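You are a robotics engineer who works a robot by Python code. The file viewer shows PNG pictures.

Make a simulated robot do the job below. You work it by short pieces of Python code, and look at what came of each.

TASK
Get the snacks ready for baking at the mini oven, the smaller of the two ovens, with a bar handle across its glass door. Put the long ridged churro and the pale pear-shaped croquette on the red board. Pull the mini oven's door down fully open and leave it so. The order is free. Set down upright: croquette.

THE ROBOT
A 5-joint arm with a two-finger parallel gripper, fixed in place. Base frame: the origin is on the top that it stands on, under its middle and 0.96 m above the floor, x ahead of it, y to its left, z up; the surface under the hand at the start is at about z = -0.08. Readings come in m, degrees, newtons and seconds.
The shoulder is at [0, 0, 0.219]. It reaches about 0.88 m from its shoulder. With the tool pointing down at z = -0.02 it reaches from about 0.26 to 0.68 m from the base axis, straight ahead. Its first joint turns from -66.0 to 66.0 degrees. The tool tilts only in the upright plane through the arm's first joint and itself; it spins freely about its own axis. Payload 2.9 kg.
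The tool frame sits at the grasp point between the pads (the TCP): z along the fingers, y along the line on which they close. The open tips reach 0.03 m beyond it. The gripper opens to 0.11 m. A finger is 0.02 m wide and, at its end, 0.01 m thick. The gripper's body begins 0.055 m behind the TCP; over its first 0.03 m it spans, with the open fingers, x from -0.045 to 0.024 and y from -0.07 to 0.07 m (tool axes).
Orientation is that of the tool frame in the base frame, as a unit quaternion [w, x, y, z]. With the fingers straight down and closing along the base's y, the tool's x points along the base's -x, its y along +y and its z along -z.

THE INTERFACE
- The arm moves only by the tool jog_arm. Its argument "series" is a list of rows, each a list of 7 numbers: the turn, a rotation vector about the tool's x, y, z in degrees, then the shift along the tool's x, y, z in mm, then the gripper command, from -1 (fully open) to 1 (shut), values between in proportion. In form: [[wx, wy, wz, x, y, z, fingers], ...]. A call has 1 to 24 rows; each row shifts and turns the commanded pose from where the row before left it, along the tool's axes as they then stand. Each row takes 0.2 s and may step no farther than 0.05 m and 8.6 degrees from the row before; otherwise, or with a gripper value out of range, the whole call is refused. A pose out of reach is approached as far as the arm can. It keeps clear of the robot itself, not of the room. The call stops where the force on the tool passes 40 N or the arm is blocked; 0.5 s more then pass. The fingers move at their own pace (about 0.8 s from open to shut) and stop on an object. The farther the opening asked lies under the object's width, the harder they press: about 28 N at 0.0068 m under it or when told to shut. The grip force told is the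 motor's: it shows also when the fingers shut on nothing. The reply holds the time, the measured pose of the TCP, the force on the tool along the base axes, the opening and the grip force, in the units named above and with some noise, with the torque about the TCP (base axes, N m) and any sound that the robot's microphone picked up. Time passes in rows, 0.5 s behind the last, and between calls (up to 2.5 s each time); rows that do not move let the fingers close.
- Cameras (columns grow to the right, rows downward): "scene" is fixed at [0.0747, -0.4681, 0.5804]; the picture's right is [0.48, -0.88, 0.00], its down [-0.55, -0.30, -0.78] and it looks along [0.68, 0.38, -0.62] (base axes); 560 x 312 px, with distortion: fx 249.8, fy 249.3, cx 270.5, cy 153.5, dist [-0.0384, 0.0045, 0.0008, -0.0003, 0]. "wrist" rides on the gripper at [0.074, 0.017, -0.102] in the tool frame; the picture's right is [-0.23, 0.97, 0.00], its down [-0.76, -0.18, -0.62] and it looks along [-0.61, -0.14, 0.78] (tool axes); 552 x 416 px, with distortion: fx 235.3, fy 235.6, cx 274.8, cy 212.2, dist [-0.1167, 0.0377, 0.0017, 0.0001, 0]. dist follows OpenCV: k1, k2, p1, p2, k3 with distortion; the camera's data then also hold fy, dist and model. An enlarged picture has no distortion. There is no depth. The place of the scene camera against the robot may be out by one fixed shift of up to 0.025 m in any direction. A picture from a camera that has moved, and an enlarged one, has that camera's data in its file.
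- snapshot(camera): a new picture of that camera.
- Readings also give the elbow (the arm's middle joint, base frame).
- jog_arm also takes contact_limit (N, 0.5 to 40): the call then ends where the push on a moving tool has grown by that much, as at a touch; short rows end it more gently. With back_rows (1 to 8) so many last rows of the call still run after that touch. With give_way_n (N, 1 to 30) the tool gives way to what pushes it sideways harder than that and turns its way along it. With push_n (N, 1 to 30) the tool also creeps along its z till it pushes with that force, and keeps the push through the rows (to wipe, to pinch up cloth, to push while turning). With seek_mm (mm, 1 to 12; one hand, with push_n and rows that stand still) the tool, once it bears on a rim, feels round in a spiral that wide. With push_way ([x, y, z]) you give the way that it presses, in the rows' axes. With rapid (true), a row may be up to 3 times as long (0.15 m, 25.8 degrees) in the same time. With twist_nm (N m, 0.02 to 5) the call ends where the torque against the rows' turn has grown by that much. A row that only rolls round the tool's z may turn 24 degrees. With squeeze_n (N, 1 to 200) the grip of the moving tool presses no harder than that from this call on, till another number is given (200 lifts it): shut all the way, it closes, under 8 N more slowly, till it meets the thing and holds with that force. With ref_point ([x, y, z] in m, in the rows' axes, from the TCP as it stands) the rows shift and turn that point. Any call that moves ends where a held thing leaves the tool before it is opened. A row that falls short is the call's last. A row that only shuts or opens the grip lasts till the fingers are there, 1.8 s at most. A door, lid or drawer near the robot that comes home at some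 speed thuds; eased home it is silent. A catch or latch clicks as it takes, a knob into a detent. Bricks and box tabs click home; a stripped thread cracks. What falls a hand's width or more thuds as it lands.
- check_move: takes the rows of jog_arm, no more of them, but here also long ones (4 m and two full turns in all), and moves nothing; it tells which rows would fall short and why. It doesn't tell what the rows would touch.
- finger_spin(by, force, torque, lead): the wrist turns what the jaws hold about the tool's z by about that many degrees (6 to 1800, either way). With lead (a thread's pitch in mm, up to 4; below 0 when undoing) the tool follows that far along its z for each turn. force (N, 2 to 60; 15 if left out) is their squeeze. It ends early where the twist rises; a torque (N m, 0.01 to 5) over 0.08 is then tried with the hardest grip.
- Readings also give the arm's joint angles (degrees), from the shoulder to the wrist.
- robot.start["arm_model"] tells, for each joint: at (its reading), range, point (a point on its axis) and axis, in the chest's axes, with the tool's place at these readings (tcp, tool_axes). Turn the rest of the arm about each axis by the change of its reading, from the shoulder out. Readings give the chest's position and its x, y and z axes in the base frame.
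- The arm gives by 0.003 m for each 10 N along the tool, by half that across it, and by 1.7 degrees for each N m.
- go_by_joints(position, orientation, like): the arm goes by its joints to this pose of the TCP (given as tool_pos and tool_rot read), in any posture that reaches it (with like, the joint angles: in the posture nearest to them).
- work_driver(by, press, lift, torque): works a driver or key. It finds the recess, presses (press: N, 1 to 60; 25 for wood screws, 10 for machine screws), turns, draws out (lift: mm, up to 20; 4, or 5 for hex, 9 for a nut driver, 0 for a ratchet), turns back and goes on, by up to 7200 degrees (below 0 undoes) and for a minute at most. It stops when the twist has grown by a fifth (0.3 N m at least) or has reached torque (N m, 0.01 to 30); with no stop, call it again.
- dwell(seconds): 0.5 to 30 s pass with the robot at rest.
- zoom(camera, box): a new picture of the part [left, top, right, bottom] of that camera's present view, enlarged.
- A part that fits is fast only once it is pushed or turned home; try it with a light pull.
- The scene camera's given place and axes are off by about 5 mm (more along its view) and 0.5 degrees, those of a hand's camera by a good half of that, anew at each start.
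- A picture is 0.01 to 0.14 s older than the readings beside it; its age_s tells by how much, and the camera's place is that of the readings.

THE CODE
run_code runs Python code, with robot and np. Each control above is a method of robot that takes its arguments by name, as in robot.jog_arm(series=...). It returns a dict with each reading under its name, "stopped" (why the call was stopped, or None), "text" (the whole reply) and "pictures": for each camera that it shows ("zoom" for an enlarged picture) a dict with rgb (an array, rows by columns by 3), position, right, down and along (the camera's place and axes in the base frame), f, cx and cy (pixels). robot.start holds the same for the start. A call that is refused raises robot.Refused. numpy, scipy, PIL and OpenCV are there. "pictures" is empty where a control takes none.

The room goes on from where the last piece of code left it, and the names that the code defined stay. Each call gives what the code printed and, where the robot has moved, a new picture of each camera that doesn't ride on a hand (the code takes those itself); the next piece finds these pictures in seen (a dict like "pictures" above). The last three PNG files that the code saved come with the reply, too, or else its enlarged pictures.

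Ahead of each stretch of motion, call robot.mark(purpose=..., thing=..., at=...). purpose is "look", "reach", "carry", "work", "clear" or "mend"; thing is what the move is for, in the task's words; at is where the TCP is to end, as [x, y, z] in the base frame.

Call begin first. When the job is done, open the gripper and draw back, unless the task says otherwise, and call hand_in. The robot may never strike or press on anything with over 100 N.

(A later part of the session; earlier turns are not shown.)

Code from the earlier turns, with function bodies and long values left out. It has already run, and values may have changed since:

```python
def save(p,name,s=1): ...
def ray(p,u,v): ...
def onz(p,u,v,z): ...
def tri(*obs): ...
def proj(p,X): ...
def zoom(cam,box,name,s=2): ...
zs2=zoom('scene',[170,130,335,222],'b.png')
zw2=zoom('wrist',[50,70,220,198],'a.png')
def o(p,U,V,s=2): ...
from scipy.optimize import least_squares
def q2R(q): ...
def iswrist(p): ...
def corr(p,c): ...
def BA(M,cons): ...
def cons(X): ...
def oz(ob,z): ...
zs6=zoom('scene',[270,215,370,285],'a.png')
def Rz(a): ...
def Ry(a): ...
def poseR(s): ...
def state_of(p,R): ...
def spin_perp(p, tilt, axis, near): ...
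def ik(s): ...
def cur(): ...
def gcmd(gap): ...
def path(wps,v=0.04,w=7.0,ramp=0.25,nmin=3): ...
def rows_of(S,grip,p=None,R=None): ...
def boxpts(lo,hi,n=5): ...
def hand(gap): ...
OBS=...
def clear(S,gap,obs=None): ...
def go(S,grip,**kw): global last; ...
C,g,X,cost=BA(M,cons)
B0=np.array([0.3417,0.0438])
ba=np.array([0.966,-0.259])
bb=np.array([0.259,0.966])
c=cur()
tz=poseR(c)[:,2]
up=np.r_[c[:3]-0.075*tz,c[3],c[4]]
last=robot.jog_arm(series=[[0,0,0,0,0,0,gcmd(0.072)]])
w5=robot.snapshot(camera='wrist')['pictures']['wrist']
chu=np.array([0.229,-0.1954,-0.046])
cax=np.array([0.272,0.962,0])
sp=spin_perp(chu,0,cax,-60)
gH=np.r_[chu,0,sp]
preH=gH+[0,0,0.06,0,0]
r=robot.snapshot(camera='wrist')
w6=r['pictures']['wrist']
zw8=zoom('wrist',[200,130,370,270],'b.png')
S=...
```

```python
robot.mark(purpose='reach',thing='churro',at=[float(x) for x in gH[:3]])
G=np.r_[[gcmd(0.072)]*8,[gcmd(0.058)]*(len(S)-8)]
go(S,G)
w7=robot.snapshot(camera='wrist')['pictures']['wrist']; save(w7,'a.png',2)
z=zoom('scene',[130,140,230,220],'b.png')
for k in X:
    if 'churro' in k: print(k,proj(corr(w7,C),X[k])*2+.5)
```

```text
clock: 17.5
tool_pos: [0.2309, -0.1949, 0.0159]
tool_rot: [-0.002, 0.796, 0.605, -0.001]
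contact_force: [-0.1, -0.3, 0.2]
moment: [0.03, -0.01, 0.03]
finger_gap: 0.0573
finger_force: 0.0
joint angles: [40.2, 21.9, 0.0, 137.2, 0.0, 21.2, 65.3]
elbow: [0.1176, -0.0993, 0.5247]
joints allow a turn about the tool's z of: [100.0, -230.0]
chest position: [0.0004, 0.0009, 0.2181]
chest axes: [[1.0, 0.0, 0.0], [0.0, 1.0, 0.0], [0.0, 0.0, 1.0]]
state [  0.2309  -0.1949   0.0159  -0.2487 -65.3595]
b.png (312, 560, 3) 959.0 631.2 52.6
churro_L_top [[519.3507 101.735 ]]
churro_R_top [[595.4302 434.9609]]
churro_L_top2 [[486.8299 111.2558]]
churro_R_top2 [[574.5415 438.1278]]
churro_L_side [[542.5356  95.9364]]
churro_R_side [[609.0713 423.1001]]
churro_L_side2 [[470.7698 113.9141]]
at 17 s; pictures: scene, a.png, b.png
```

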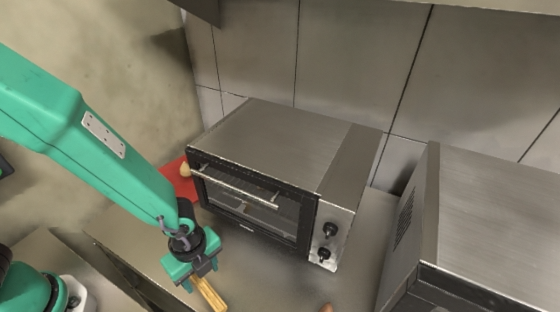

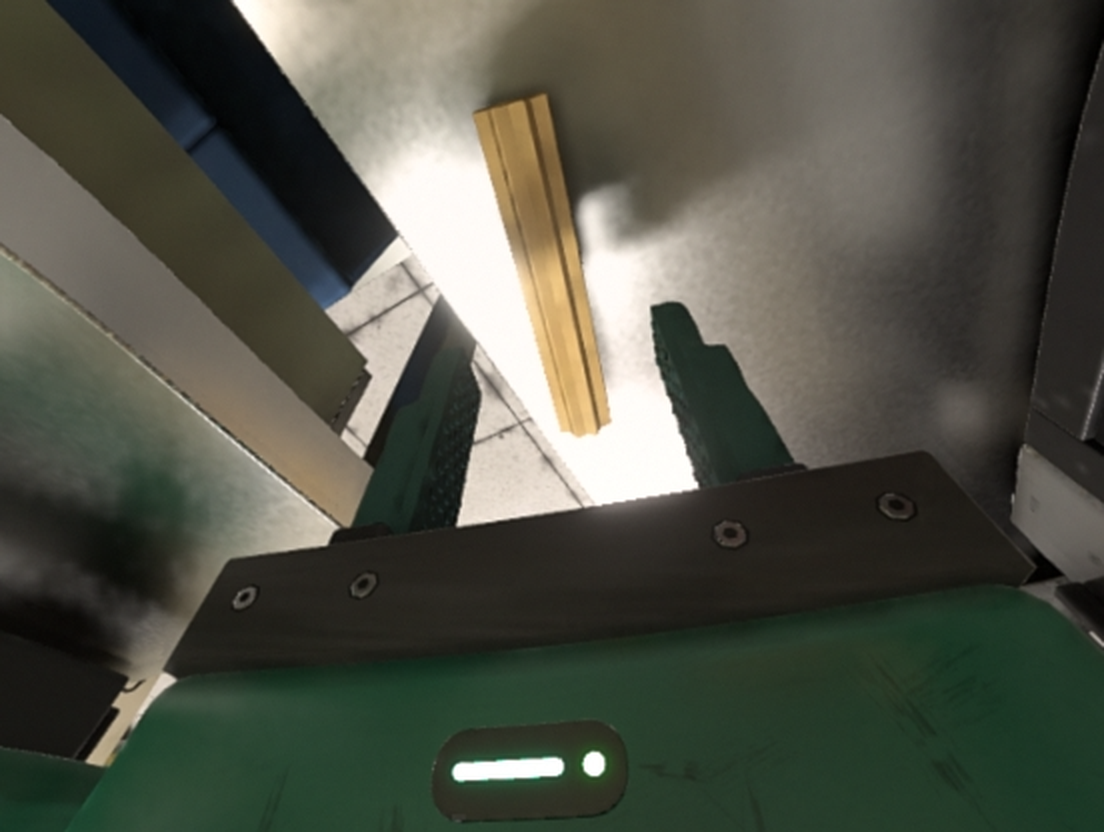

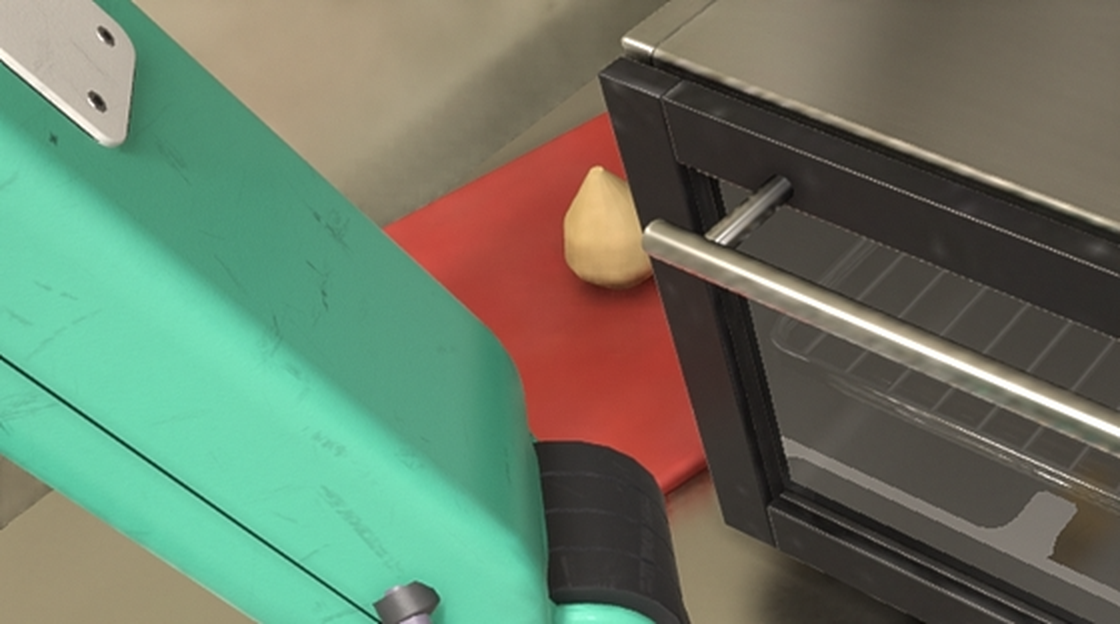

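```python
def go2(S,grip,frm,**kw):
    global last,cmd
    rows=rows_of(S,grip,frm[:3],poseR(frm)); last=robot.jog_arm(series=rows,**kw); print(last['text']); print('state',cur())
    cmd=np.array(S[-1]) if not last['stopped'] else cur()
    return last
gH=np.r_[0.2295,-0.1954,-0.045,0,sp]
S=path([preH,gH],v=0.02,ramp=0.3); S=np.r_[S,[gH]]
go2(S,[gcmd(0.058)]*(len(S)-1)+[1],preH,squeeze_n=10)
w8=robot.snapshot(camera='wrist')['pictures']['wrist']; save(w8,'a.png',2)
z=zoom('scene',[140,230,280,312],'b.png')
```

```text
clock: 21.5
tool_pos: [0.2322, -0.1927, -0.0442]
tool_rot: [-0.002, 0.796, 0.605, -0.001]
contact_force: [-0.8, 0.8, 0.3]
moment: [-0.01, -0.02, -0.01]
finger_gap: 0.0254
finger_force: 8.2
joint angles: [40.0, 33.7, 0.0, 135.9, 0.0, 10.6, 65.6]
elbow: [0.1637, -0.1365, 0.4861]
joints allow a turn about the tool's z of: [100.0, -230.0]
chest position: [0.0004, 0.0009, 0.2181]
chest axes: [[1.0, 0.0, 0.0], [0.0, 1.0, 0.0], [0.0, 0.0, 1.0]]
state [  0.2322  -0.1927  -0.0442  -0.2492 -65.8379]
b.png (312, 560, 3) 909.8 505.5 -280.2
at 22 s; pictures: scene, a.png, b.png
```

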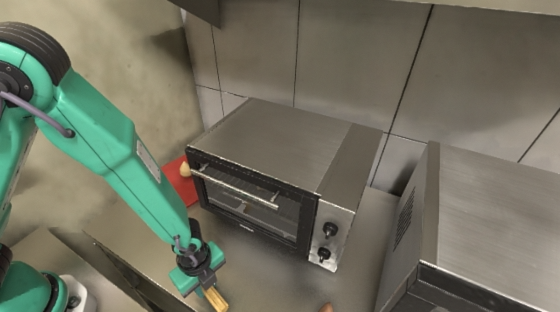

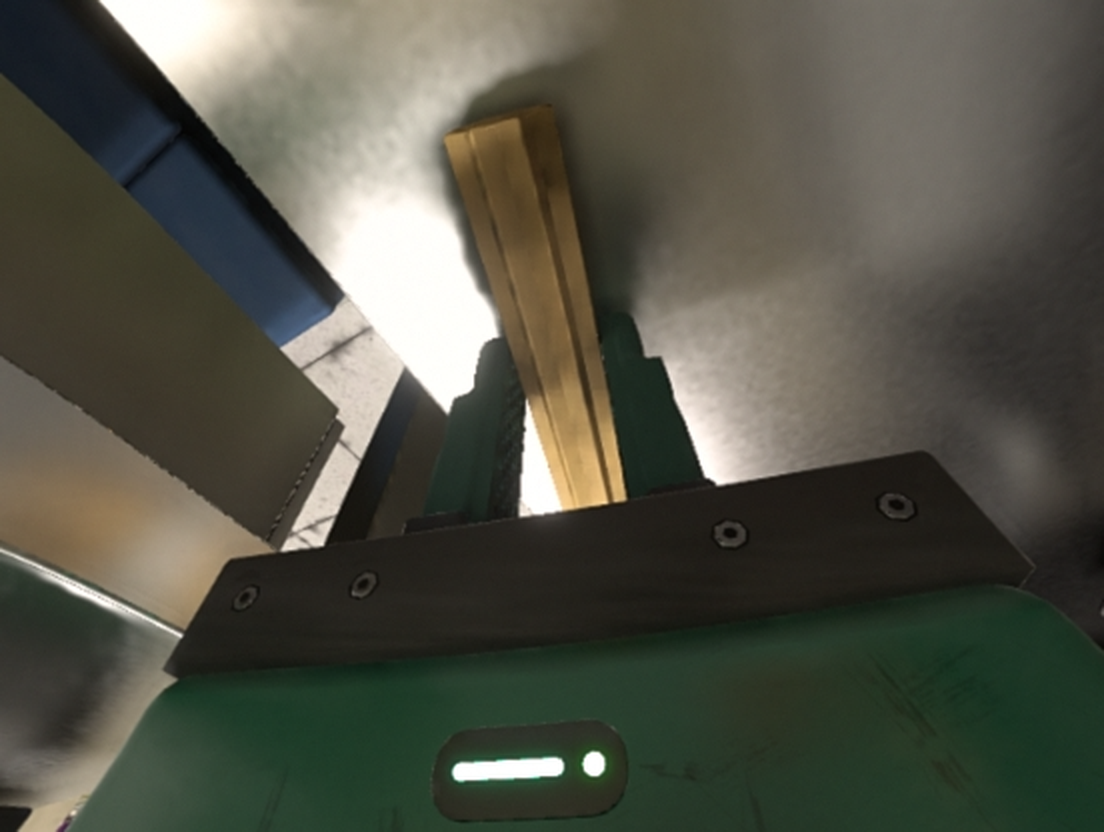

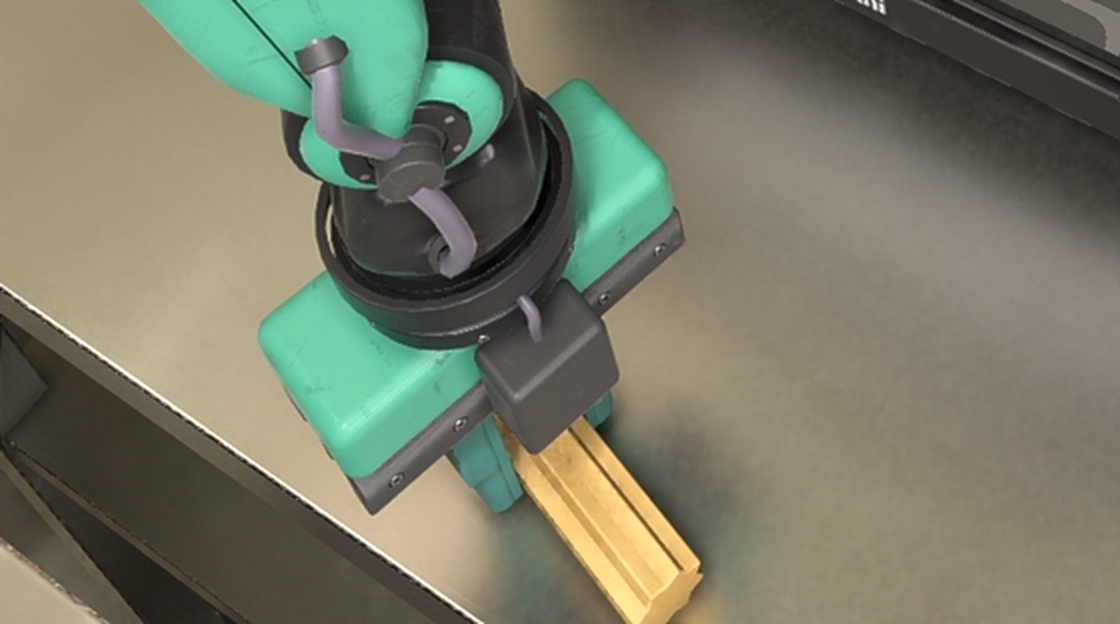

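```python
OBS['wall']=([-1,.275,-1],[1,1,1]); OBS['croq']=([.489,.103,-.07],[.539,.152,-.005])
hp=np.r_[B0+0.06*ba+0.113*bb,-0.034]
sp2=spin_perp(hp,0,np.r_[bb,0],-120); pH=np.r_[hp,0,sp2]; print(pH)
ab=pH+[0,0,0.011,0,0]
def yawspin(x,y,yaw): return yaw-90-np.degrees(np.arctan2(y,x))
S=path([cmd,[0.234,-0.18,0.0,0,yawspin(.234,-.18,-15.7)],[0.285,0.0,0.018,0,yawspin(.285,0,-12)],[0.405,0.13,0.006,0,yawspin(.405,.13,-14.5)],ab],v=0.042,w=8,ramp=0.2)
cl=clear(S,0.026); print(len(S),cl); print(np.array([ik(s) for s in S]).round(0).max(0))
ck=robot.check_move(series=rows_of(S,1,cmd[:3],poseR(cmd)))['text']; print(ck)
if 'every row' in ck and min(cl[k][0] for k in ('oven','bar','wall','croq'))>0.018:
    robot.mark(purpose='carry',thing='churro',at=[float(x) for x in pH[:3]])
    go2(S,1,cmd)
    w9=robot.snapshot(camera='wrist')['pictures']['wrist']; save(w9,'a.png',2)
    z=zoom('scene',[110,130,250,220],'b.png')
```

```text
[   0.4289    0.1374   -0.034     0.     -122.7731]
14 {'oven': (0.036, 'body', 8), 'bar': (0.029, 'body', 6), 'wall': (0.038, 'cam', 13), 'counter': (0.012, 'fing', 0), 'stand': (0.038, 'body', 0), 'big': (0.304, 'body', 0), 'croq': (0.03, 'fing', 13)}
[ 40.  42. 143.  32. 123.]
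every row is in reach
clock: 24.8
tool_pos: [0.429, 0.1411, -0.0252]
tool_rot: [0.0, 0.791, 0.612, -0.002]
contact_force: [0.2, -0.5, -0.8]
moment: [-0.03, -0.01, -0.01]
finger_gap: 0.0254
finger_force: 8.2
joint angles: [-18.3, 42.2, 0.0, 106.3, 0.0, 31.8, 122.8]
elbow: [0.2362, 0.0784, 0.4514]
joints allow a turn about the tool's z of: [40.0, -290.0]
chest position: [0.0004, 0.0009, 0.2181]
chest axes: [[1.0, 0.0, 0.0], [0.0, 1.0, 0.0], [0.0, 0.0, 1.0]]
state [   0.429     0.1411   -0.0252   -0.216  -122.7479]
b.png (312, 560, 3) 849.5 592.4 81.6
at 25 s; pictures: scene, a.png, b.png
```

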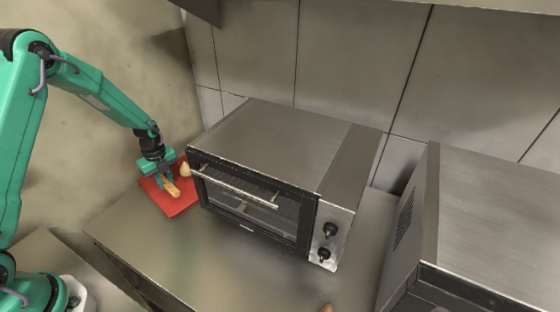

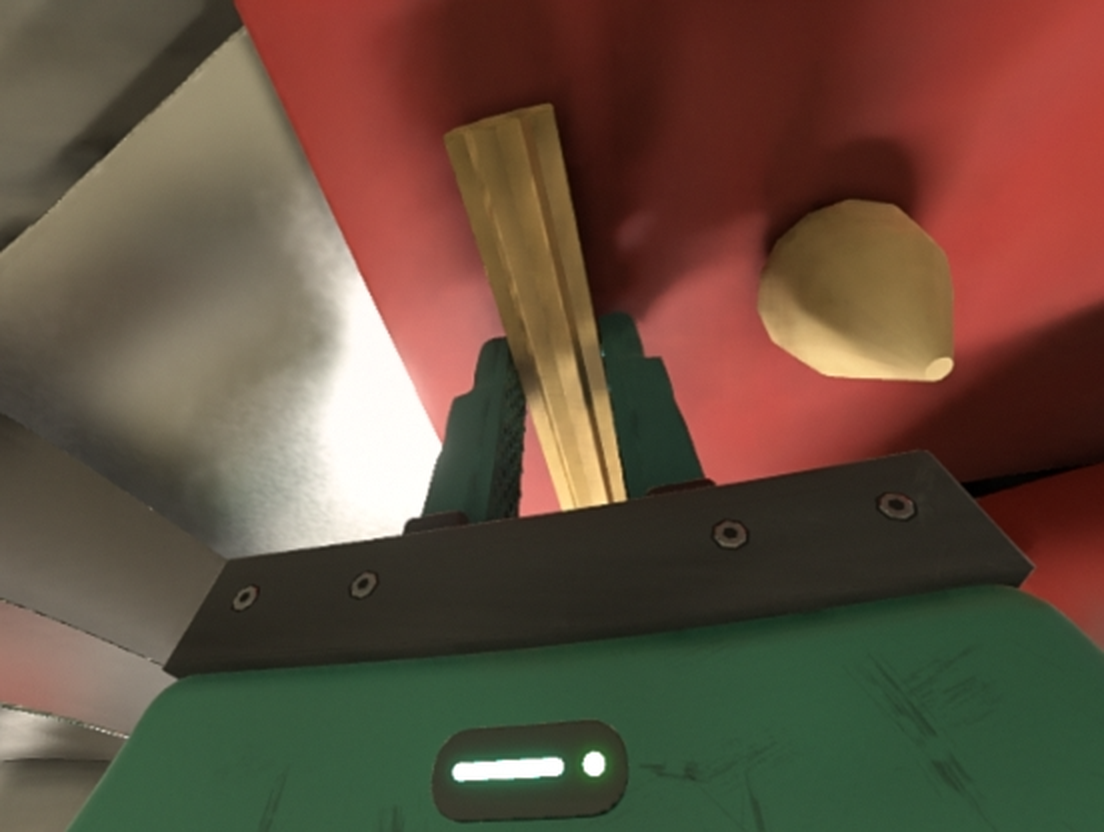

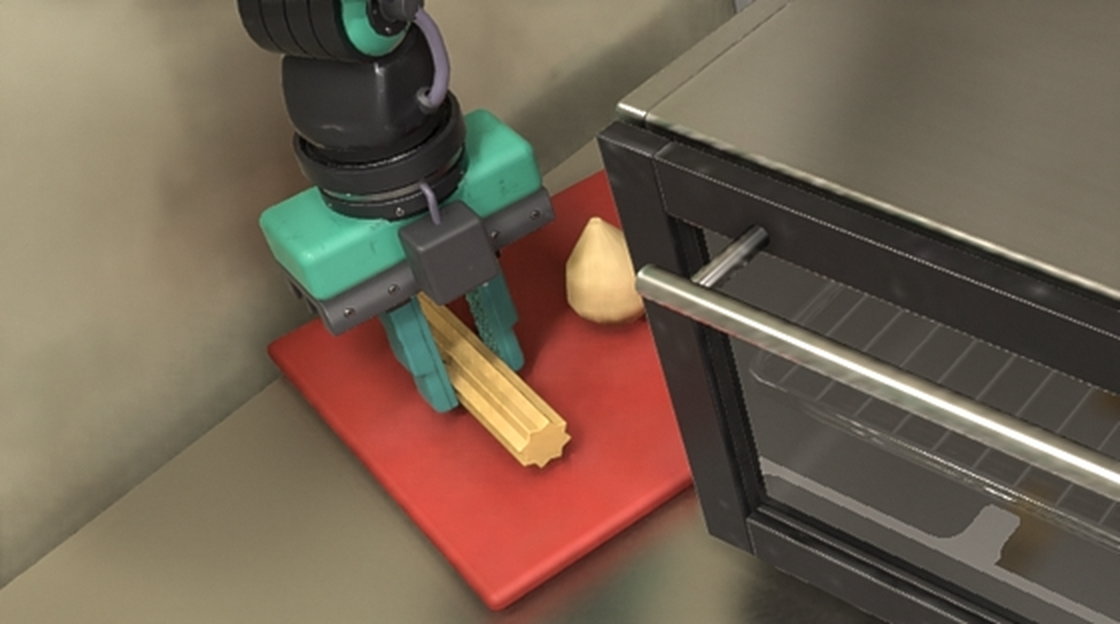

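```python
c=cmd.copy()
S=np.array([c+[0,0,-d,0,0] for d in (0.003,0.006,0.008,0.010,0.012,0.014,0.016)])
r=go2(S,1,cmd,contact_limit=2.5)
if r['stopped']:
    c=cur(); robot.mark(purpose='clear',thing='churro',at=[float(c[0]),float(c[1]),float(c[2]+0.06)])
    last=robot.jog_arm(series=[[0,0,0,0,0,0,gcmd(0.044)]]); print(last['text'])
w10=robot.snapshot(camera='wrist')['pictures']['wrist']; save(w10,'a.png',2)
z=zoom('scene',[110,130,250,220],'b.png')
```

```text
clock: 26.7
tool_pos: [0.4299, 0.139, -0.0315]
tool_rot: [0.0, 0.79, 0.612, 0.0]
contact_force: [0.0, 0.2, 0.4]
moment: [0.07, -0.04, 0.0]
finger_gap: 0.0254
finger_force: 8.8
joint angles: [-17.9, 43.3, 0.0, 106.2, 0.0, 30.6, 122.4]
elbow: [0.2419, 0.0782, 0.4476]
joints allow a turn about the tool's z of: [50.0, -290.0]
chest position: [0.0004, 0.0009, 0.2181]
chest axes: [[1.0, 0.0, 0.0], [0.0, 1.0, 0.0], [0.0, 0.0, 1.0]]
stopped in row 7: the force on the tool changed by as much as was asked; the commanded pose now lies on the row's line, as far along as the tool got
state [   0.4299    0.139    -0.0315    0.     -122.3889]
clock: 27.2
tool_pos: [0.4299, 0.1389, -0.0315]
tool_rot: [0.0, 0.79, 0.612, 0.0]
contact_force: [-0.3, 0.5, 0.3]
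mean force: [-0.17, -0.3, 0.2]
moment: [0.03, -0.01, 0.0]
finger_gap: 0.0441
finger_force: 0.1
joint angles: [-17.9, 43.3, 0.0, 106.2, 0.0, 30.6, 122.4]
elbow: [0.2419, 0.0782, 0.4476]
joints allow a turn about the tool's z of: [50.0, -290.0]
chest position: [0.0004, 0.0009, 0.2181]
chest axes: [[1.0, 0.0, 0.0], [0.0, 1.0, 0.0], [0.0, 0.0, 1.0]]
b.png (312, 560, 3) 849.5 592.4 81.6
at 27 s; pictures: scene, a.png, b.png
```

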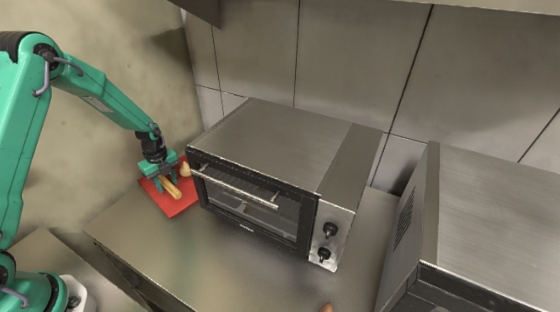

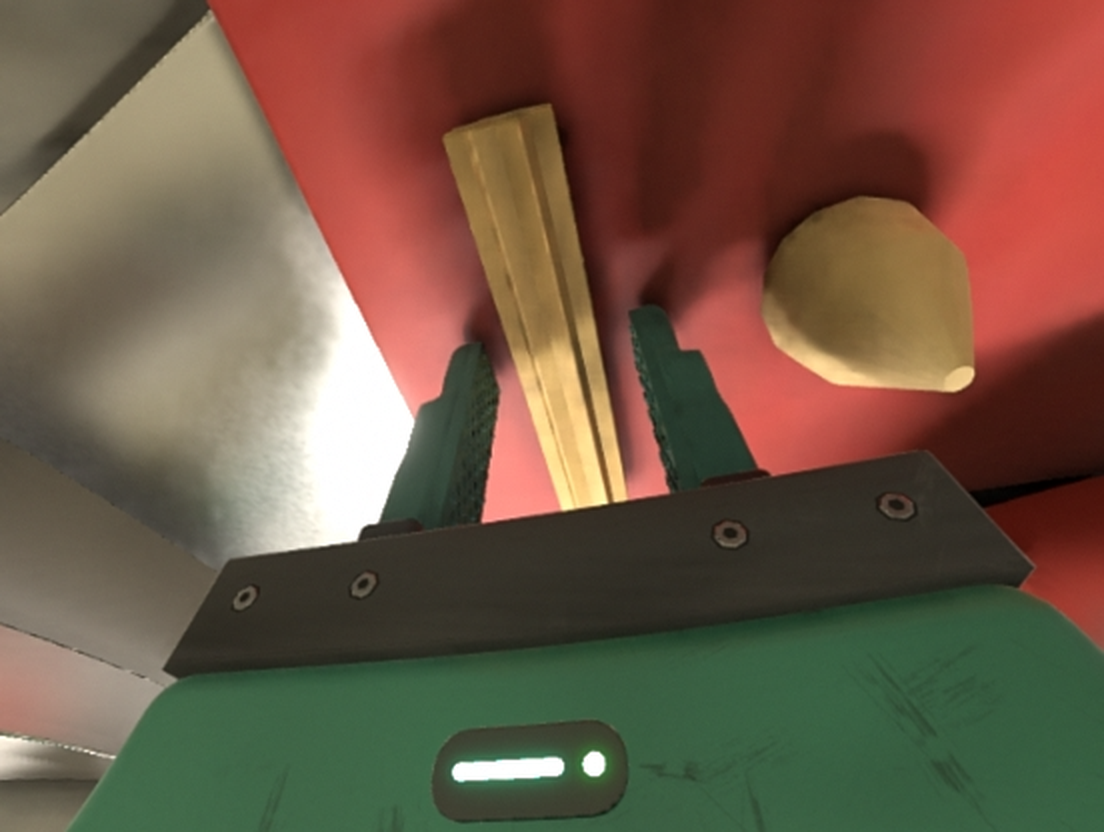

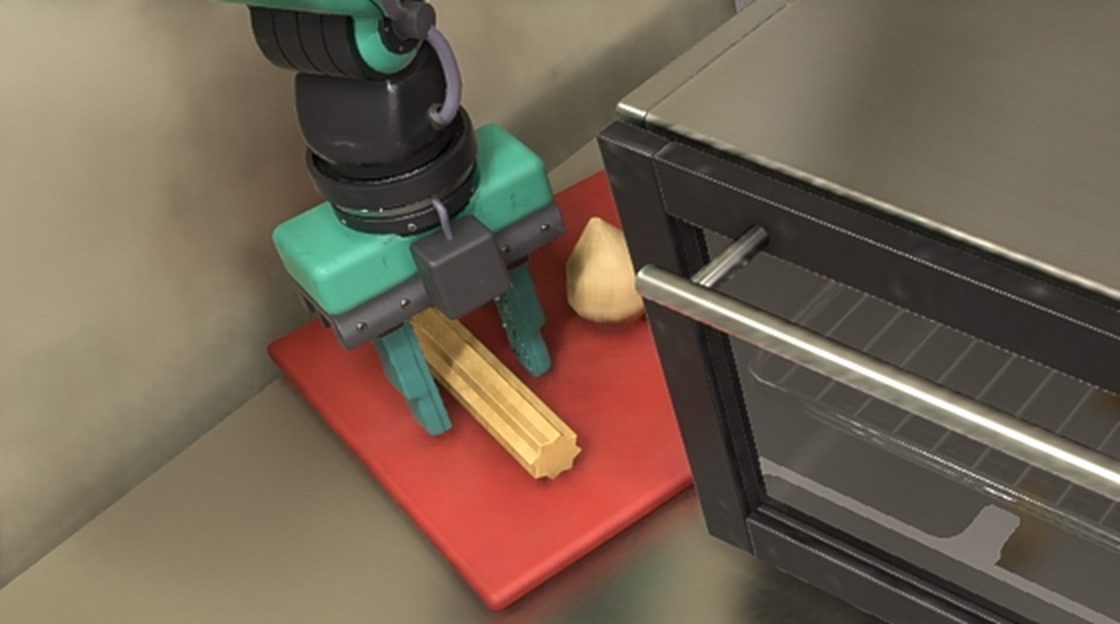

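```python
H=np.array([0.42,-0.05]); BAR=np.array([0.372,0.160]); YB=-0.24
def doorpt(P,th,H_=None):
    H_=H if H_ is None else H_
    t=np.radians(th); d=np.array(P)-H_
    return H_+np.array([d[0]*np.cos(t)-d[1]*np.sin(t),d[0]*np.sin(t)+d[1]*np.cos(t)])
def barpose(th,tilt=20,depth=0.013,y=YB):
    b=doorpt(BAR,th); p=np.array([b[0],y,b[1]])
    s=spin_perp(p,tilt,np.array([0,1.,0]),-55); R=poseR(np.r_[p,tilt,s])
    return np.r_[p-depth*R[:,2],tilt,s]
for th in (0,10,20,30,40,45,50):
    s=barpose(th); R=poseR(s); print(th,s,ik(s).round(1),'beta',np.degrees(np.arctan2(R[2,1],R[0,1])).round(1))
gB=barpose(0); preB=barpose(0,depth=0.062)
c=cur(); cmd=c.copy()
S=path([c,c+[-0.002,0,0.055,0.5,0],[0.375,0.085,0.16,7,-108],[0.335,-0.05,0.232,14,-83],preB],v=0.046,w=8,ramp=0.2)
cl=clear(S,0.044); print(len(S),cl); print(np.array([ik(s) for s in S]).round(0).max(0)); print(S)
print(robot.check_move(series=rows_of(S,gcmd(0.044)))['text'])
```

```text
0 [  0.3683  -0.2376   0.1722  20.     -58.7735] [ 32.8   9.5 118.9  31.6  58.8] beta 17.0
10 [  0.3326  -0.2374   0.1607  20.     -56.1509] [ 35.5   6.3 125.3  28.4  56.2] beta 16.5
20 [  0.2996  -0.2372   0.1431  20.     -53.3457] [ 38.4   4.5 131.3  24.2  53.3] beta 15.9
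30 [  0.2701  -0.2371   0.1201  20.     -50.4841] [ 41.3   4.4 136.8  18.8  50.5] beta 15.3
40 [  0.245   -0.2369   0.0922  20.     -47.7453] [ 44.    6.4 141.5  12.1  47.7] beta 14.7
45 [  0.2344  -0.2368   0.0768  20.     -46.4893] [ 45.3   8.3 143.4   8.3  46.5] beta 14.4
50 [  0.2252  -0.2368   0.0604  20.     -45.3473] [ 46.4  10.8 145.    4.2  45.3] beta 14.1
16 {'oven': (0.024, 'fing', 15), 'bar': (0.03, 'fing', 15), 'wall': (0.037, 'cam', 1), 'counter': (0.025, 'fing', 0), 'stand': (0.236, 'body', 0), 'big': (0.298, 'body', 15), 'croq': (0.021, 'fing', 0)}
[ 33.  42. 127.  49. 122.]
[[   0.4299    0.1389   -0.0246    0.0138 -122.3769]
 [   0.4293    0.1389   -0.0041    0.1543 -122.3769]
 [   0.4273    0.1387    0.03      0.6095 -122.3291]
 [   0.4171    0.1313    0.0713    1.8981 -120.2044]
 [   0.401     0.1168    0.109     3.7478 -116.1486]
 [   0.3833    0.0971    0.1436    5.8689 -110.971 ]
 [   0.3676    0.0711    0.1747    8.049  -104.9164]
 [   0.3537    0.0386    0.2001    9.9484  -98.4506]
 [   0.3422    0.0016    0.22     11.7525  -91.6915]
 [   0.3354   -0.0397    0.2314   13.5665  -84.6653]
 [   0.3353   -0.0832    0.2319   15.3319  -77.8765]
 [   0.3372   -0.1267    0.2308   16.925   -71.6145]
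 [   0.3418   -0.1696    0.2276   18.3309  -65.9073]
 [   0.3478   -0.2027    0.2231   19.3057  -61.8016]
 [   0.3525   -0.2222    0.2196   19.8346  -59.5044]
 [   0.3542   -0.2285    0.2183   20.      -58.7735]]
every row is in reach
at 27 s; pictures: scene
```

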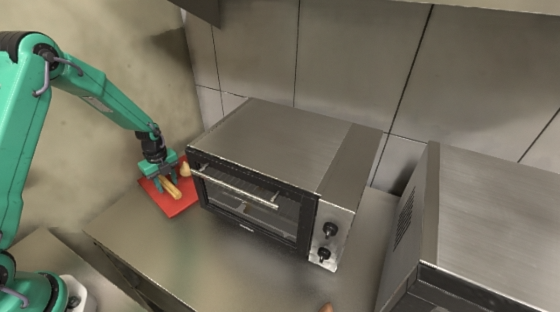

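```python
robot.mark(purpose='reach',thing="mini oven's bar handle",at=[float(x) for x in gB[:3]])
G=np.r_[[gcmd(0.044)]*7,[gcmd(0.034)]*(len(S)-7)]
go2(S,G,cmd)
w11=robot.snapshot(camera='wrist')['pictures']['wrist']; save(w11,'a.png',2)
zs9=zoom('scene',[120,110,340,235],'b.png')
for k in X:
    if 'bar' in k or 'post' in k or 'door_T' in k: print(k,proj(corr(w11,C),X[k])*2+.5)
```

```text
clock: 31.0
tool_pos: [0.3538, -0.2295, 0.2175]
tool_rot: [0.169, 0.708, 0.685, 0.038]
contact_force: [0.4, 0.6, -0.5]
moment: [0.04, -0.01, -0.03]
finger_gap: 0.0356
finger_force: 0.0
joint angles: [33.0, 3.0, 0.0, 118.1, 0.0, 39.1, 58.9]
elbow: [0.0373, -0.0268, 0.5588]
joints allow a turn about the tool's z of: [110.0, -230.0]
chest position: [0.0004, 0.0009, 0.2181]
chest axes: [[1.0, 0.0, 0.0], [0.0, 1.0, 0.0], [0.0, 0.0, 1.0]]
state [  0.3538  -0.2295   0.2175  19.9449 -58.9033]
b.png (312, 560, 3) 611.7 381.6 108.5
bar_L [[  -39.0933 -2111.3013]]
bar_R [[590.6318 433.7022]]
postL_base [[ 587.9575 -673.3803]]
postR_base [[657.3143 370.613 ]]
door_TL_front [[-1.0998e+07 -4.4779e+08]]
door_TR_front [[684.5167 490.6843]]
door_TL_seam [[   2033.2359 -194338.194 ]]
door_TR_seam [[682.1926 464.354 ]]
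at 31 s; pictures: scene, a.png, b.png
```

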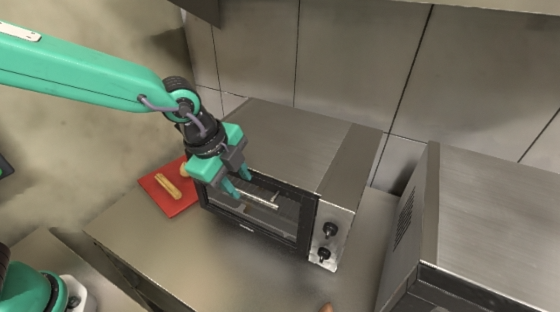

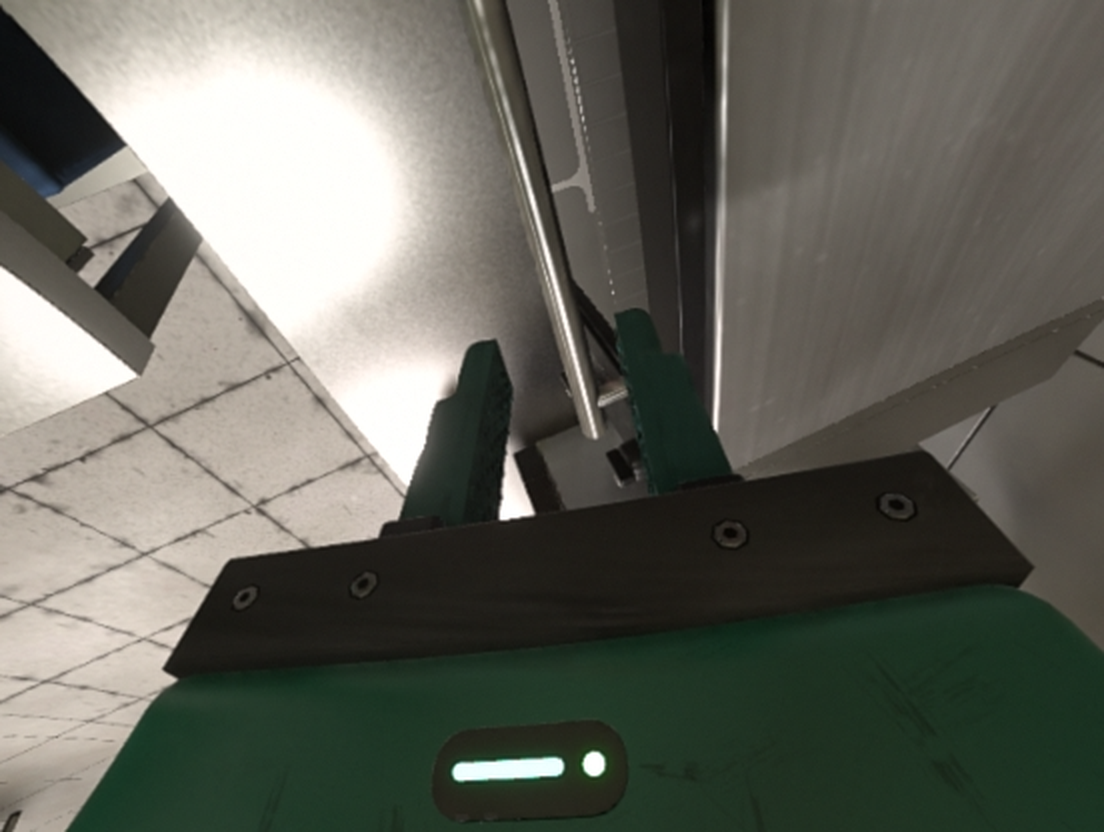

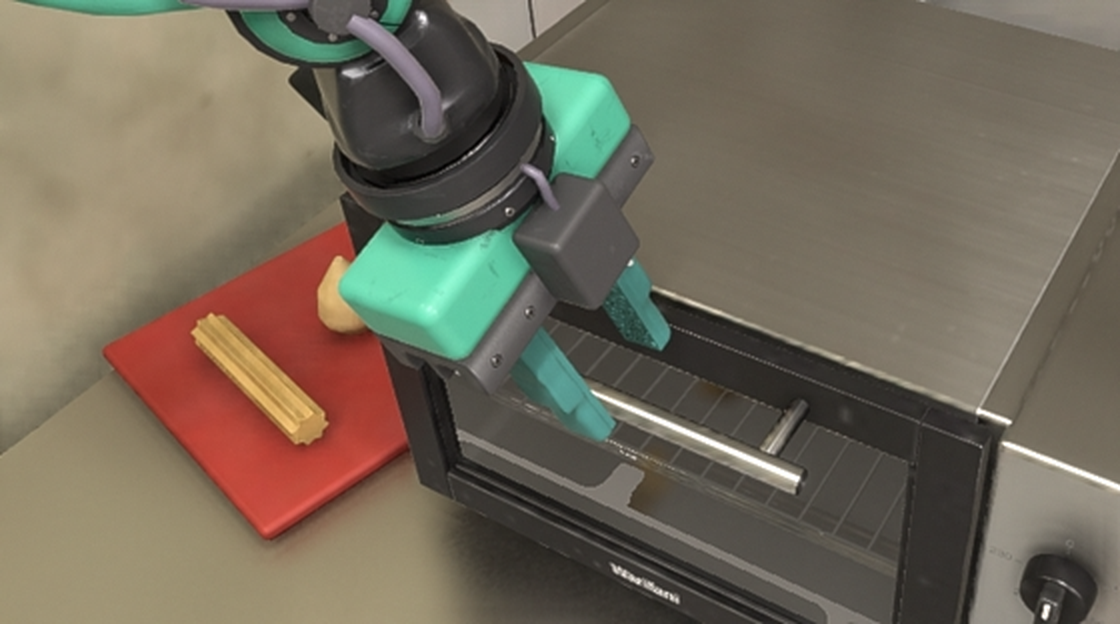

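```python
pts=[oz(o(w11,U,V),0.160) for U,V in [(486,2),(537,200),(562,300),(594,433)]]
print(pts); print(tri((corr(w11,C),)+o(w11,594,434)[1:],(corr(zs2,C),)+o(zs2,733,523)[1:],(corr(zw2,C),)+o(zw2,469,412)[1:]))
bx=np.mean([p[0] for p in pts[1:]]); print(bx)
if abs(bx-0.372)<0.004:
    BAR=np.array([(bx+0.372)/2,0.160])
    gB=barpose(0)
    S=path([cmd,gB],v=0.018,ramp=0.3); S=np.r_[S,[gB]]
    go2(S,[gcmd(0.034)]*(len(S)-1)+[1],cmd,squeeze_n=12)
    w12=robot.snapshot(camera='wrist')['pictures']['wrist']; save(w12,'a.png',2)
    z=zoom('scene',[190,150,330,235],'b.png')
```

```text
[array([ 0.3753, -0.1482,  0.16  ]), array([ 0.3749, -0.2   ,  0.16  ]), array([ 0.3745, -0.2387,  0.16  ]), array([ 0.3734, -0.3178,  0.16  ])]
(array([ 0.3719, -0.3165,  0.1611]), [0.0012, 0.0012, 0.0003])
0.37428028237054134
clock: 33.8
tool_pos: [0.3667, -0.2401, 0.1706]
tool_rot: [0.168, 0.706, 0.687, 0.038]
contact_force: [0.1, -1.4, 0.1]
moment: [-0.03, 0.0, 0.14]
finger_gap: 0.0119
finger_force: 11.7
joint angles: [33.0, 9.6, 0.0, 118.8, 0.0, 31.7, 58.7]
elbow: [0.07, -0.0472, 0.5501]
joints allow a turn about the tool's z of: [110.0, -230.0]
chest position: [0.0004, 0.0009, 0.2181]
chest axes: [[1.0, 0.0, 0.0], [0.0, 1.0, 0.0], [0.0, 0.0, 1.0]]
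state [  0.3667  -0.2401   0.1706  19.8358 -58.3584]
b.png (312, 560, 3) 908.8 318.5 12.7
at 34 s; pictures: scene, a.png, b.png
```

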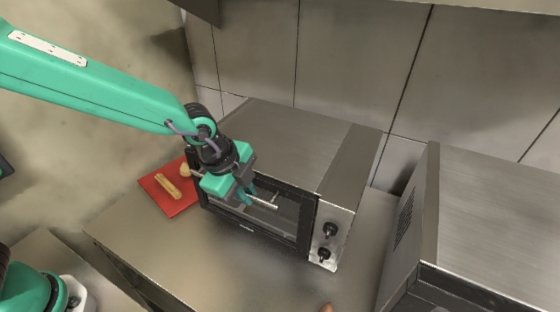

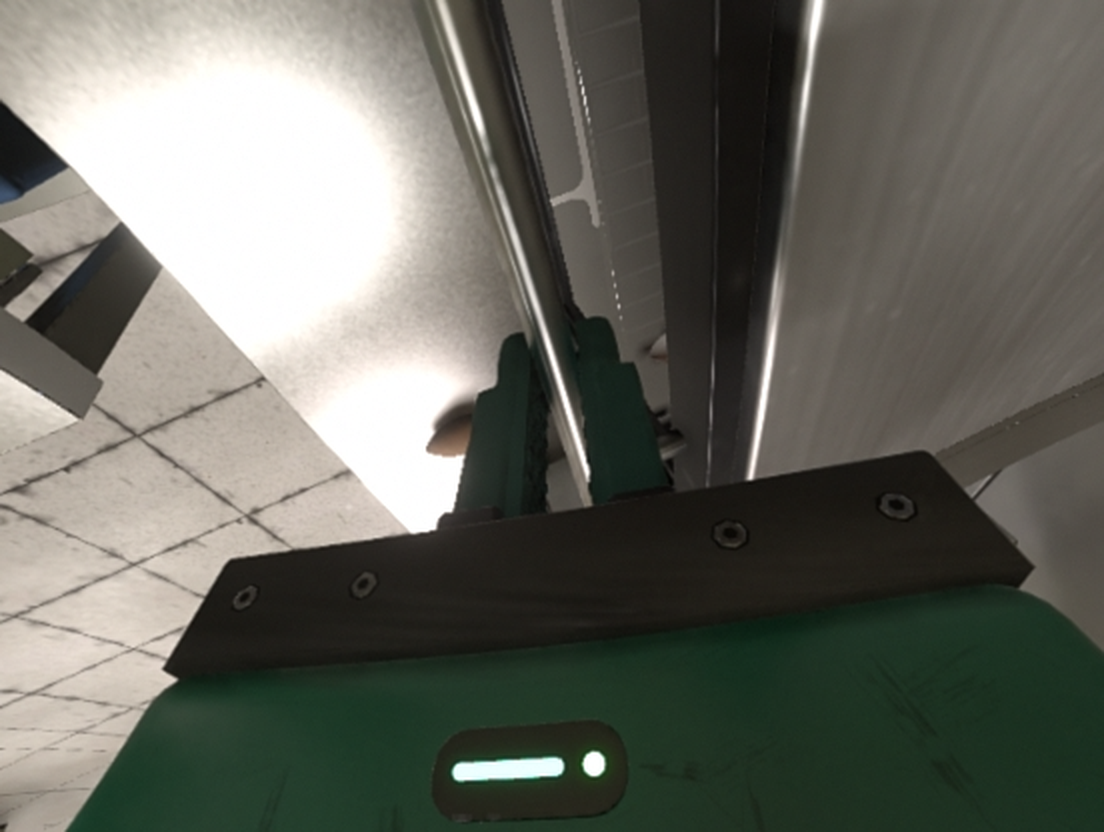

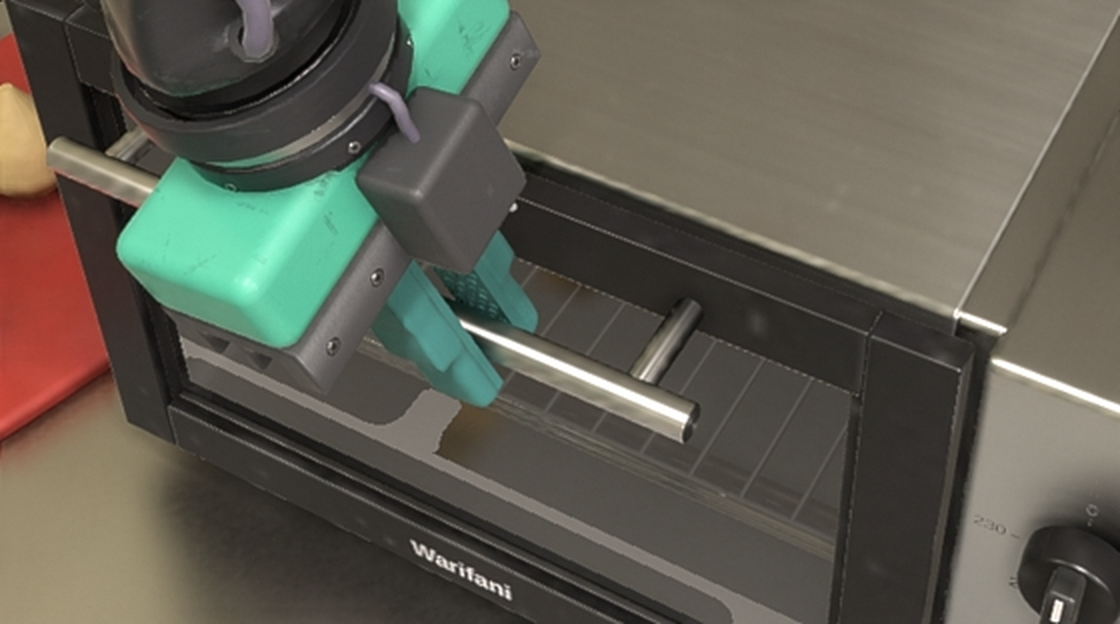

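```python
robot.mark(purpose='work',thing="mini oven's door",at=[float(x) for x in barpose(45)[:3]])
ths=[0.5,1.5,3,5,7.5,10.5,13.5,16.5,19,21,22]
S=np.array([barpose(t) for t in ths])
go2(S,1,cmd)
w13=robot.snapshot(camera='wrist')['pictures']['wrist']; save(w13,'a.png',2)
zs10=zoom('scene',[230,180,390,275],'b.png')
zs11=zoom('scene',[130,130,340,270],'c.png')
```

```text
clock: 36.5
tool_pos: [0.2929, -0.2377, 0.1405]
tool_rot: [0.175, 0.707, 0.684, 0.021]
contact_force: [0.0, -3.4, 1.4]
moment: [0.03, 0.02, -0.15]
finger_gap: 0.0116
finger_force: 11.3
joint angles: [39.1, 4.1, 0.0, 132.7, 0.0, 22.8, 52.7]
elbow: [0.0393, -0.0311, 0.5558]
joints allow a turn about the tool's z of: [120.0, -220.0]
chest position: [0.0004, 0.0009, 0.2181]
chest axes: [[1.0, 0.0, 0.0], [0.0, 1.0, 0.0], [0.0, 0.0, 1.0]]
state [  0.2929  -0.2377   0.1405  20.3161 -52.8312]
b.png (312, 560, 3) 801.8 150.2 -85.4
c.png (312, 560, 3) 545.4 359.4 52.2
at 37 s; pictures: scene, a.png, b.png, c.png
```

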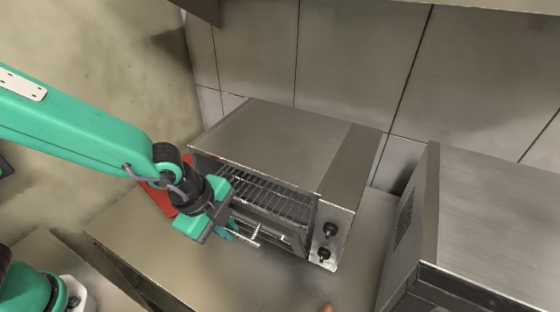

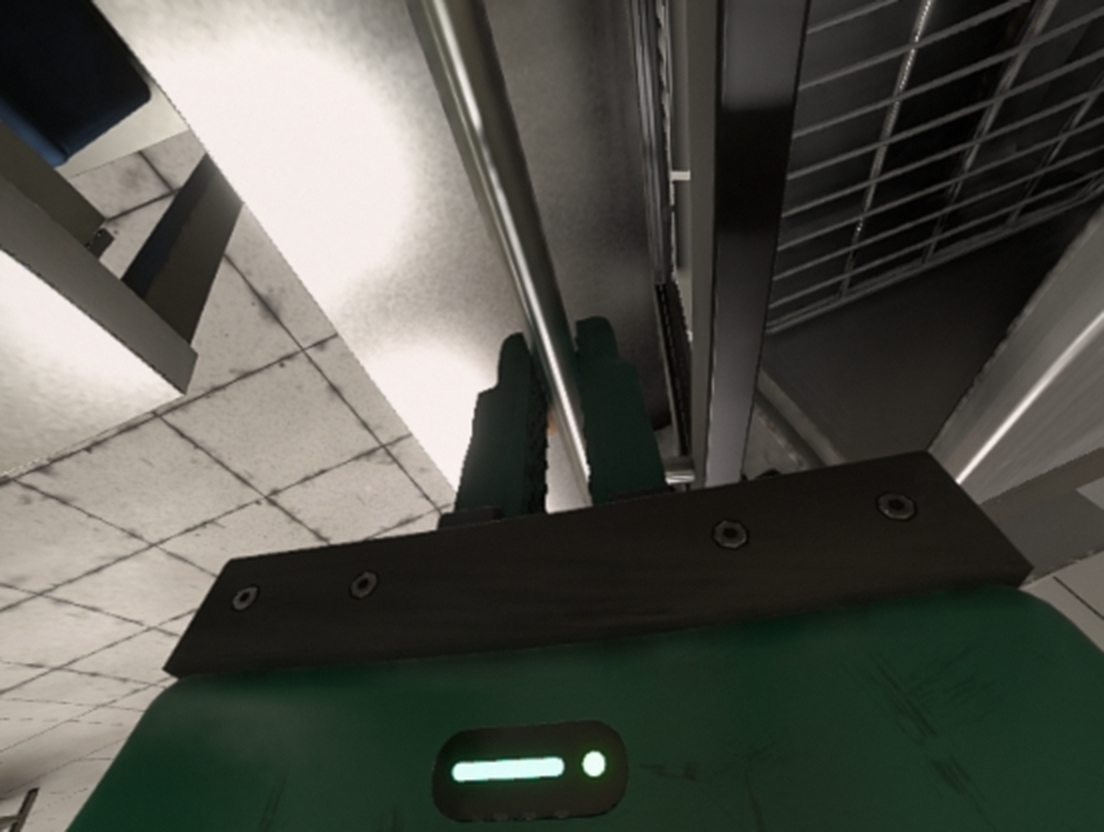

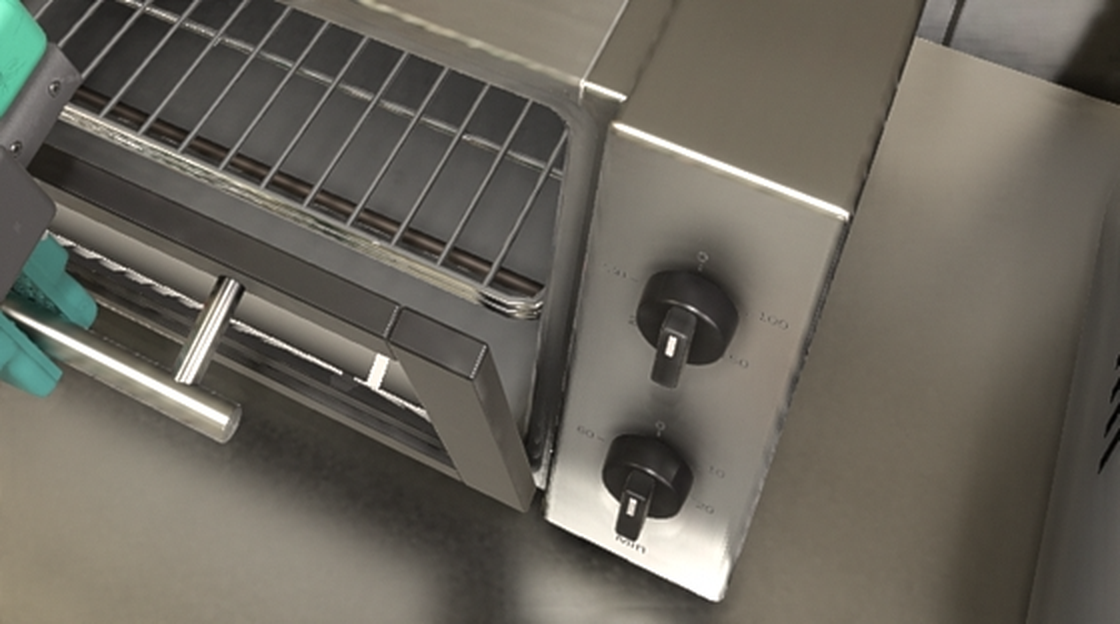

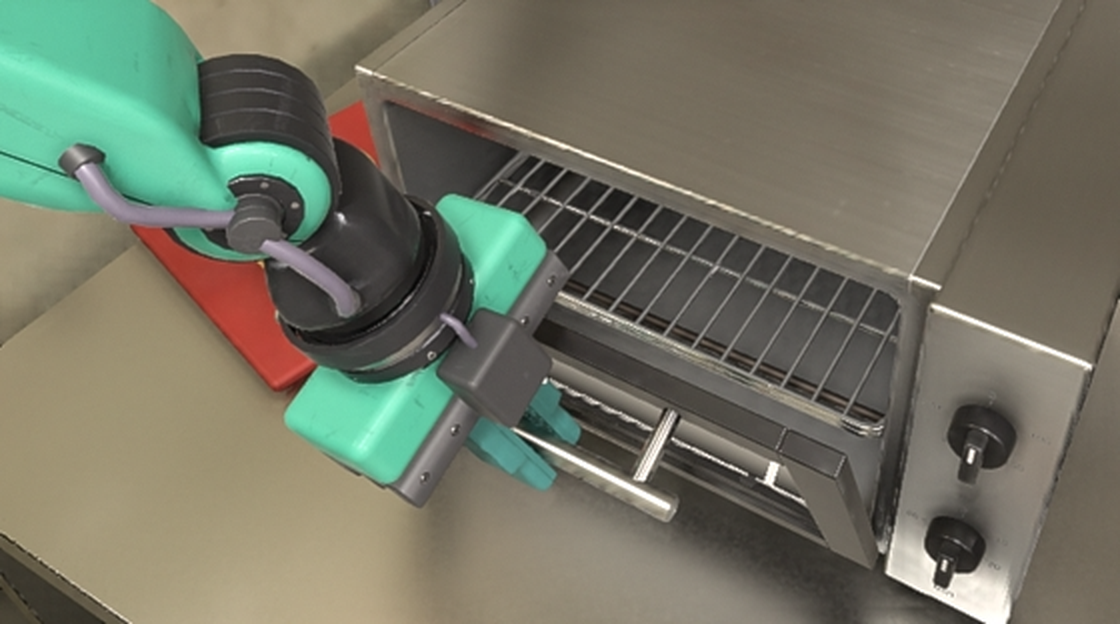

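```python
def oy(ob,y):
    p,u,v=ob; oo,dd=ray(corr(p,C),u,v); return (oo+dd*(y-oo[1])/dd[1])[[0,2]]
yR=-0.3806
obsD={0:{'TR':o(zs2,992,470),'BR':o(zs6,430,382),'bar':o(zs2,733,523),'seam':o(zs2,899,439),'Bseam':o(zs6,346,341)},
      1:{'TR':o(zs10,471,379),'BR':o(zs10,526,512),'bar':o(zs10,232,423),'seam':o(zs10,385,340),'Bseam':o(zs10,464,482)}}
def fit_hinge(obsD,th0):
    P0_={'TR':X['door_TR_front'],'BR':np.array([0.4126,-0.3806,-0.057]),'bar':X['bar_R'],'seam':X['door_TR_seam'],'Bseam':np.array([0.4126,-0.352,-0.057])}
    ks=list(P0_); n=len(th0)
    def res(v):
        Hh=v[:2]; th=np.r_[0,v[2:2+n]]; P=dict(zip(ks,v[2+n:].reshape(-1,3))); r=[]
        for k in ks: r+=list((P[k]-P0_[k])/0.002)
        for i,ob in obsD.items():
            for k,(p,u,vv) in ob.items():
                q=doorpt(P[k][[0,2]],th[i],Hh); r+=list((proj(corr(p,C),[q[0],P[k][1],q[1]])[0]-[u,vv])/p['f']/0.001)
        return np.array(r)
    s=least_squares(res,np.r_[H,th0,np.array([P0_[k] for k in ks]).ravel()])
    cov=np.linalg.inv(s.jac.T@s.jac)
    print('hinge',s.x[:2],'+-',np.sqrt(np.diag(cov))[:2],'angles',s.x[2:2+n],'cost',s.cost); return s.x[:2],s.x[2:2+n]
Hf,thf=fit_hinge(obsD,[22])
for t in (22,35,45,80,85,90): print(t,doorpt(BAR,t),doorpt(BAR,t,Hf))
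```

```text
hinge [ 0.4092 -0.0604] +- [0.0039 0.0024] angles [21.8074] cost 12.446543908534766
22 [0.2979 0.1272] [0.2932 0.1305]
35 [0.2612 0.0951] [0.2532 0.0995]
45 [0.2384 0.0654] [0.2278 0.07  ]
80 [ 0.2051 -0.0597] [ 0.1858 -0.0576]
85 [ 0.2067 -0.0784] [ 0.1864 -0.0771]
90 [ 0.21   -0.0969] [ 0.1887 -0.0964]
at 37 s; pictures: none, as the robot has not moved
```

```python
H=np.array([0.412,-0.058])
ths=[23,25.5,29,32.5,36,39.5,42.5,44.3,45,45,45]
S=np.array([barpose(t,y=YB-0.001) for t in ths])
ck=robot.check_move(series=rows_of(S,1,cmd[:3],poseR(cmd)))['text']; print(ck)
if 'every row' in ck:
    robot.mark(purpose='work',thing="mini oven's door",at=[float(x) for x in S[-1][:3]])
    go2(S,1,cmd)
    w14=robot.snapshot(camera='wrist')['pictures']['wrist']; save(w14,'a.png',2)
    zs12=zoom('scene',[190,210,360,312],'b.png')
```

```text
every row is in reach
clock: 38.8
tool_pos: [0.2282, -0.2379, 0.0783]
tool_rot: [0.174, 0.708, 0.684, 0.0]
contact_force: [8.9, 1.9, -0.5]
mean force: [8.65, 0.01, -0.53]
moment: [-0.08, -0.12, 0.15]
finger_gap: 0.0117
finger_force: 11.4
joint angles: [46.1, 7.4, 0.0, 144.1, 0.0, 8.5, 45.8]
elbow: [0.0483, -0.0499, 0.5546]
joints allow a turn about the tool's z of: [120.0, -210.0]
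chest position: [0.0004, 0.0009, 0.2181]
chest axes: [[1.0, 0.0, 0.0], [0.0, 1.0, 0.0], [0.0, 0.0, 1.0]]
state [  0.2282  -0.2379   0.0783  20.0469 -45.7957]
b.png (312, 560, 3) 740.7 266.1 -168.2
at 39 s; pictures: scene, a.png, b.png
```

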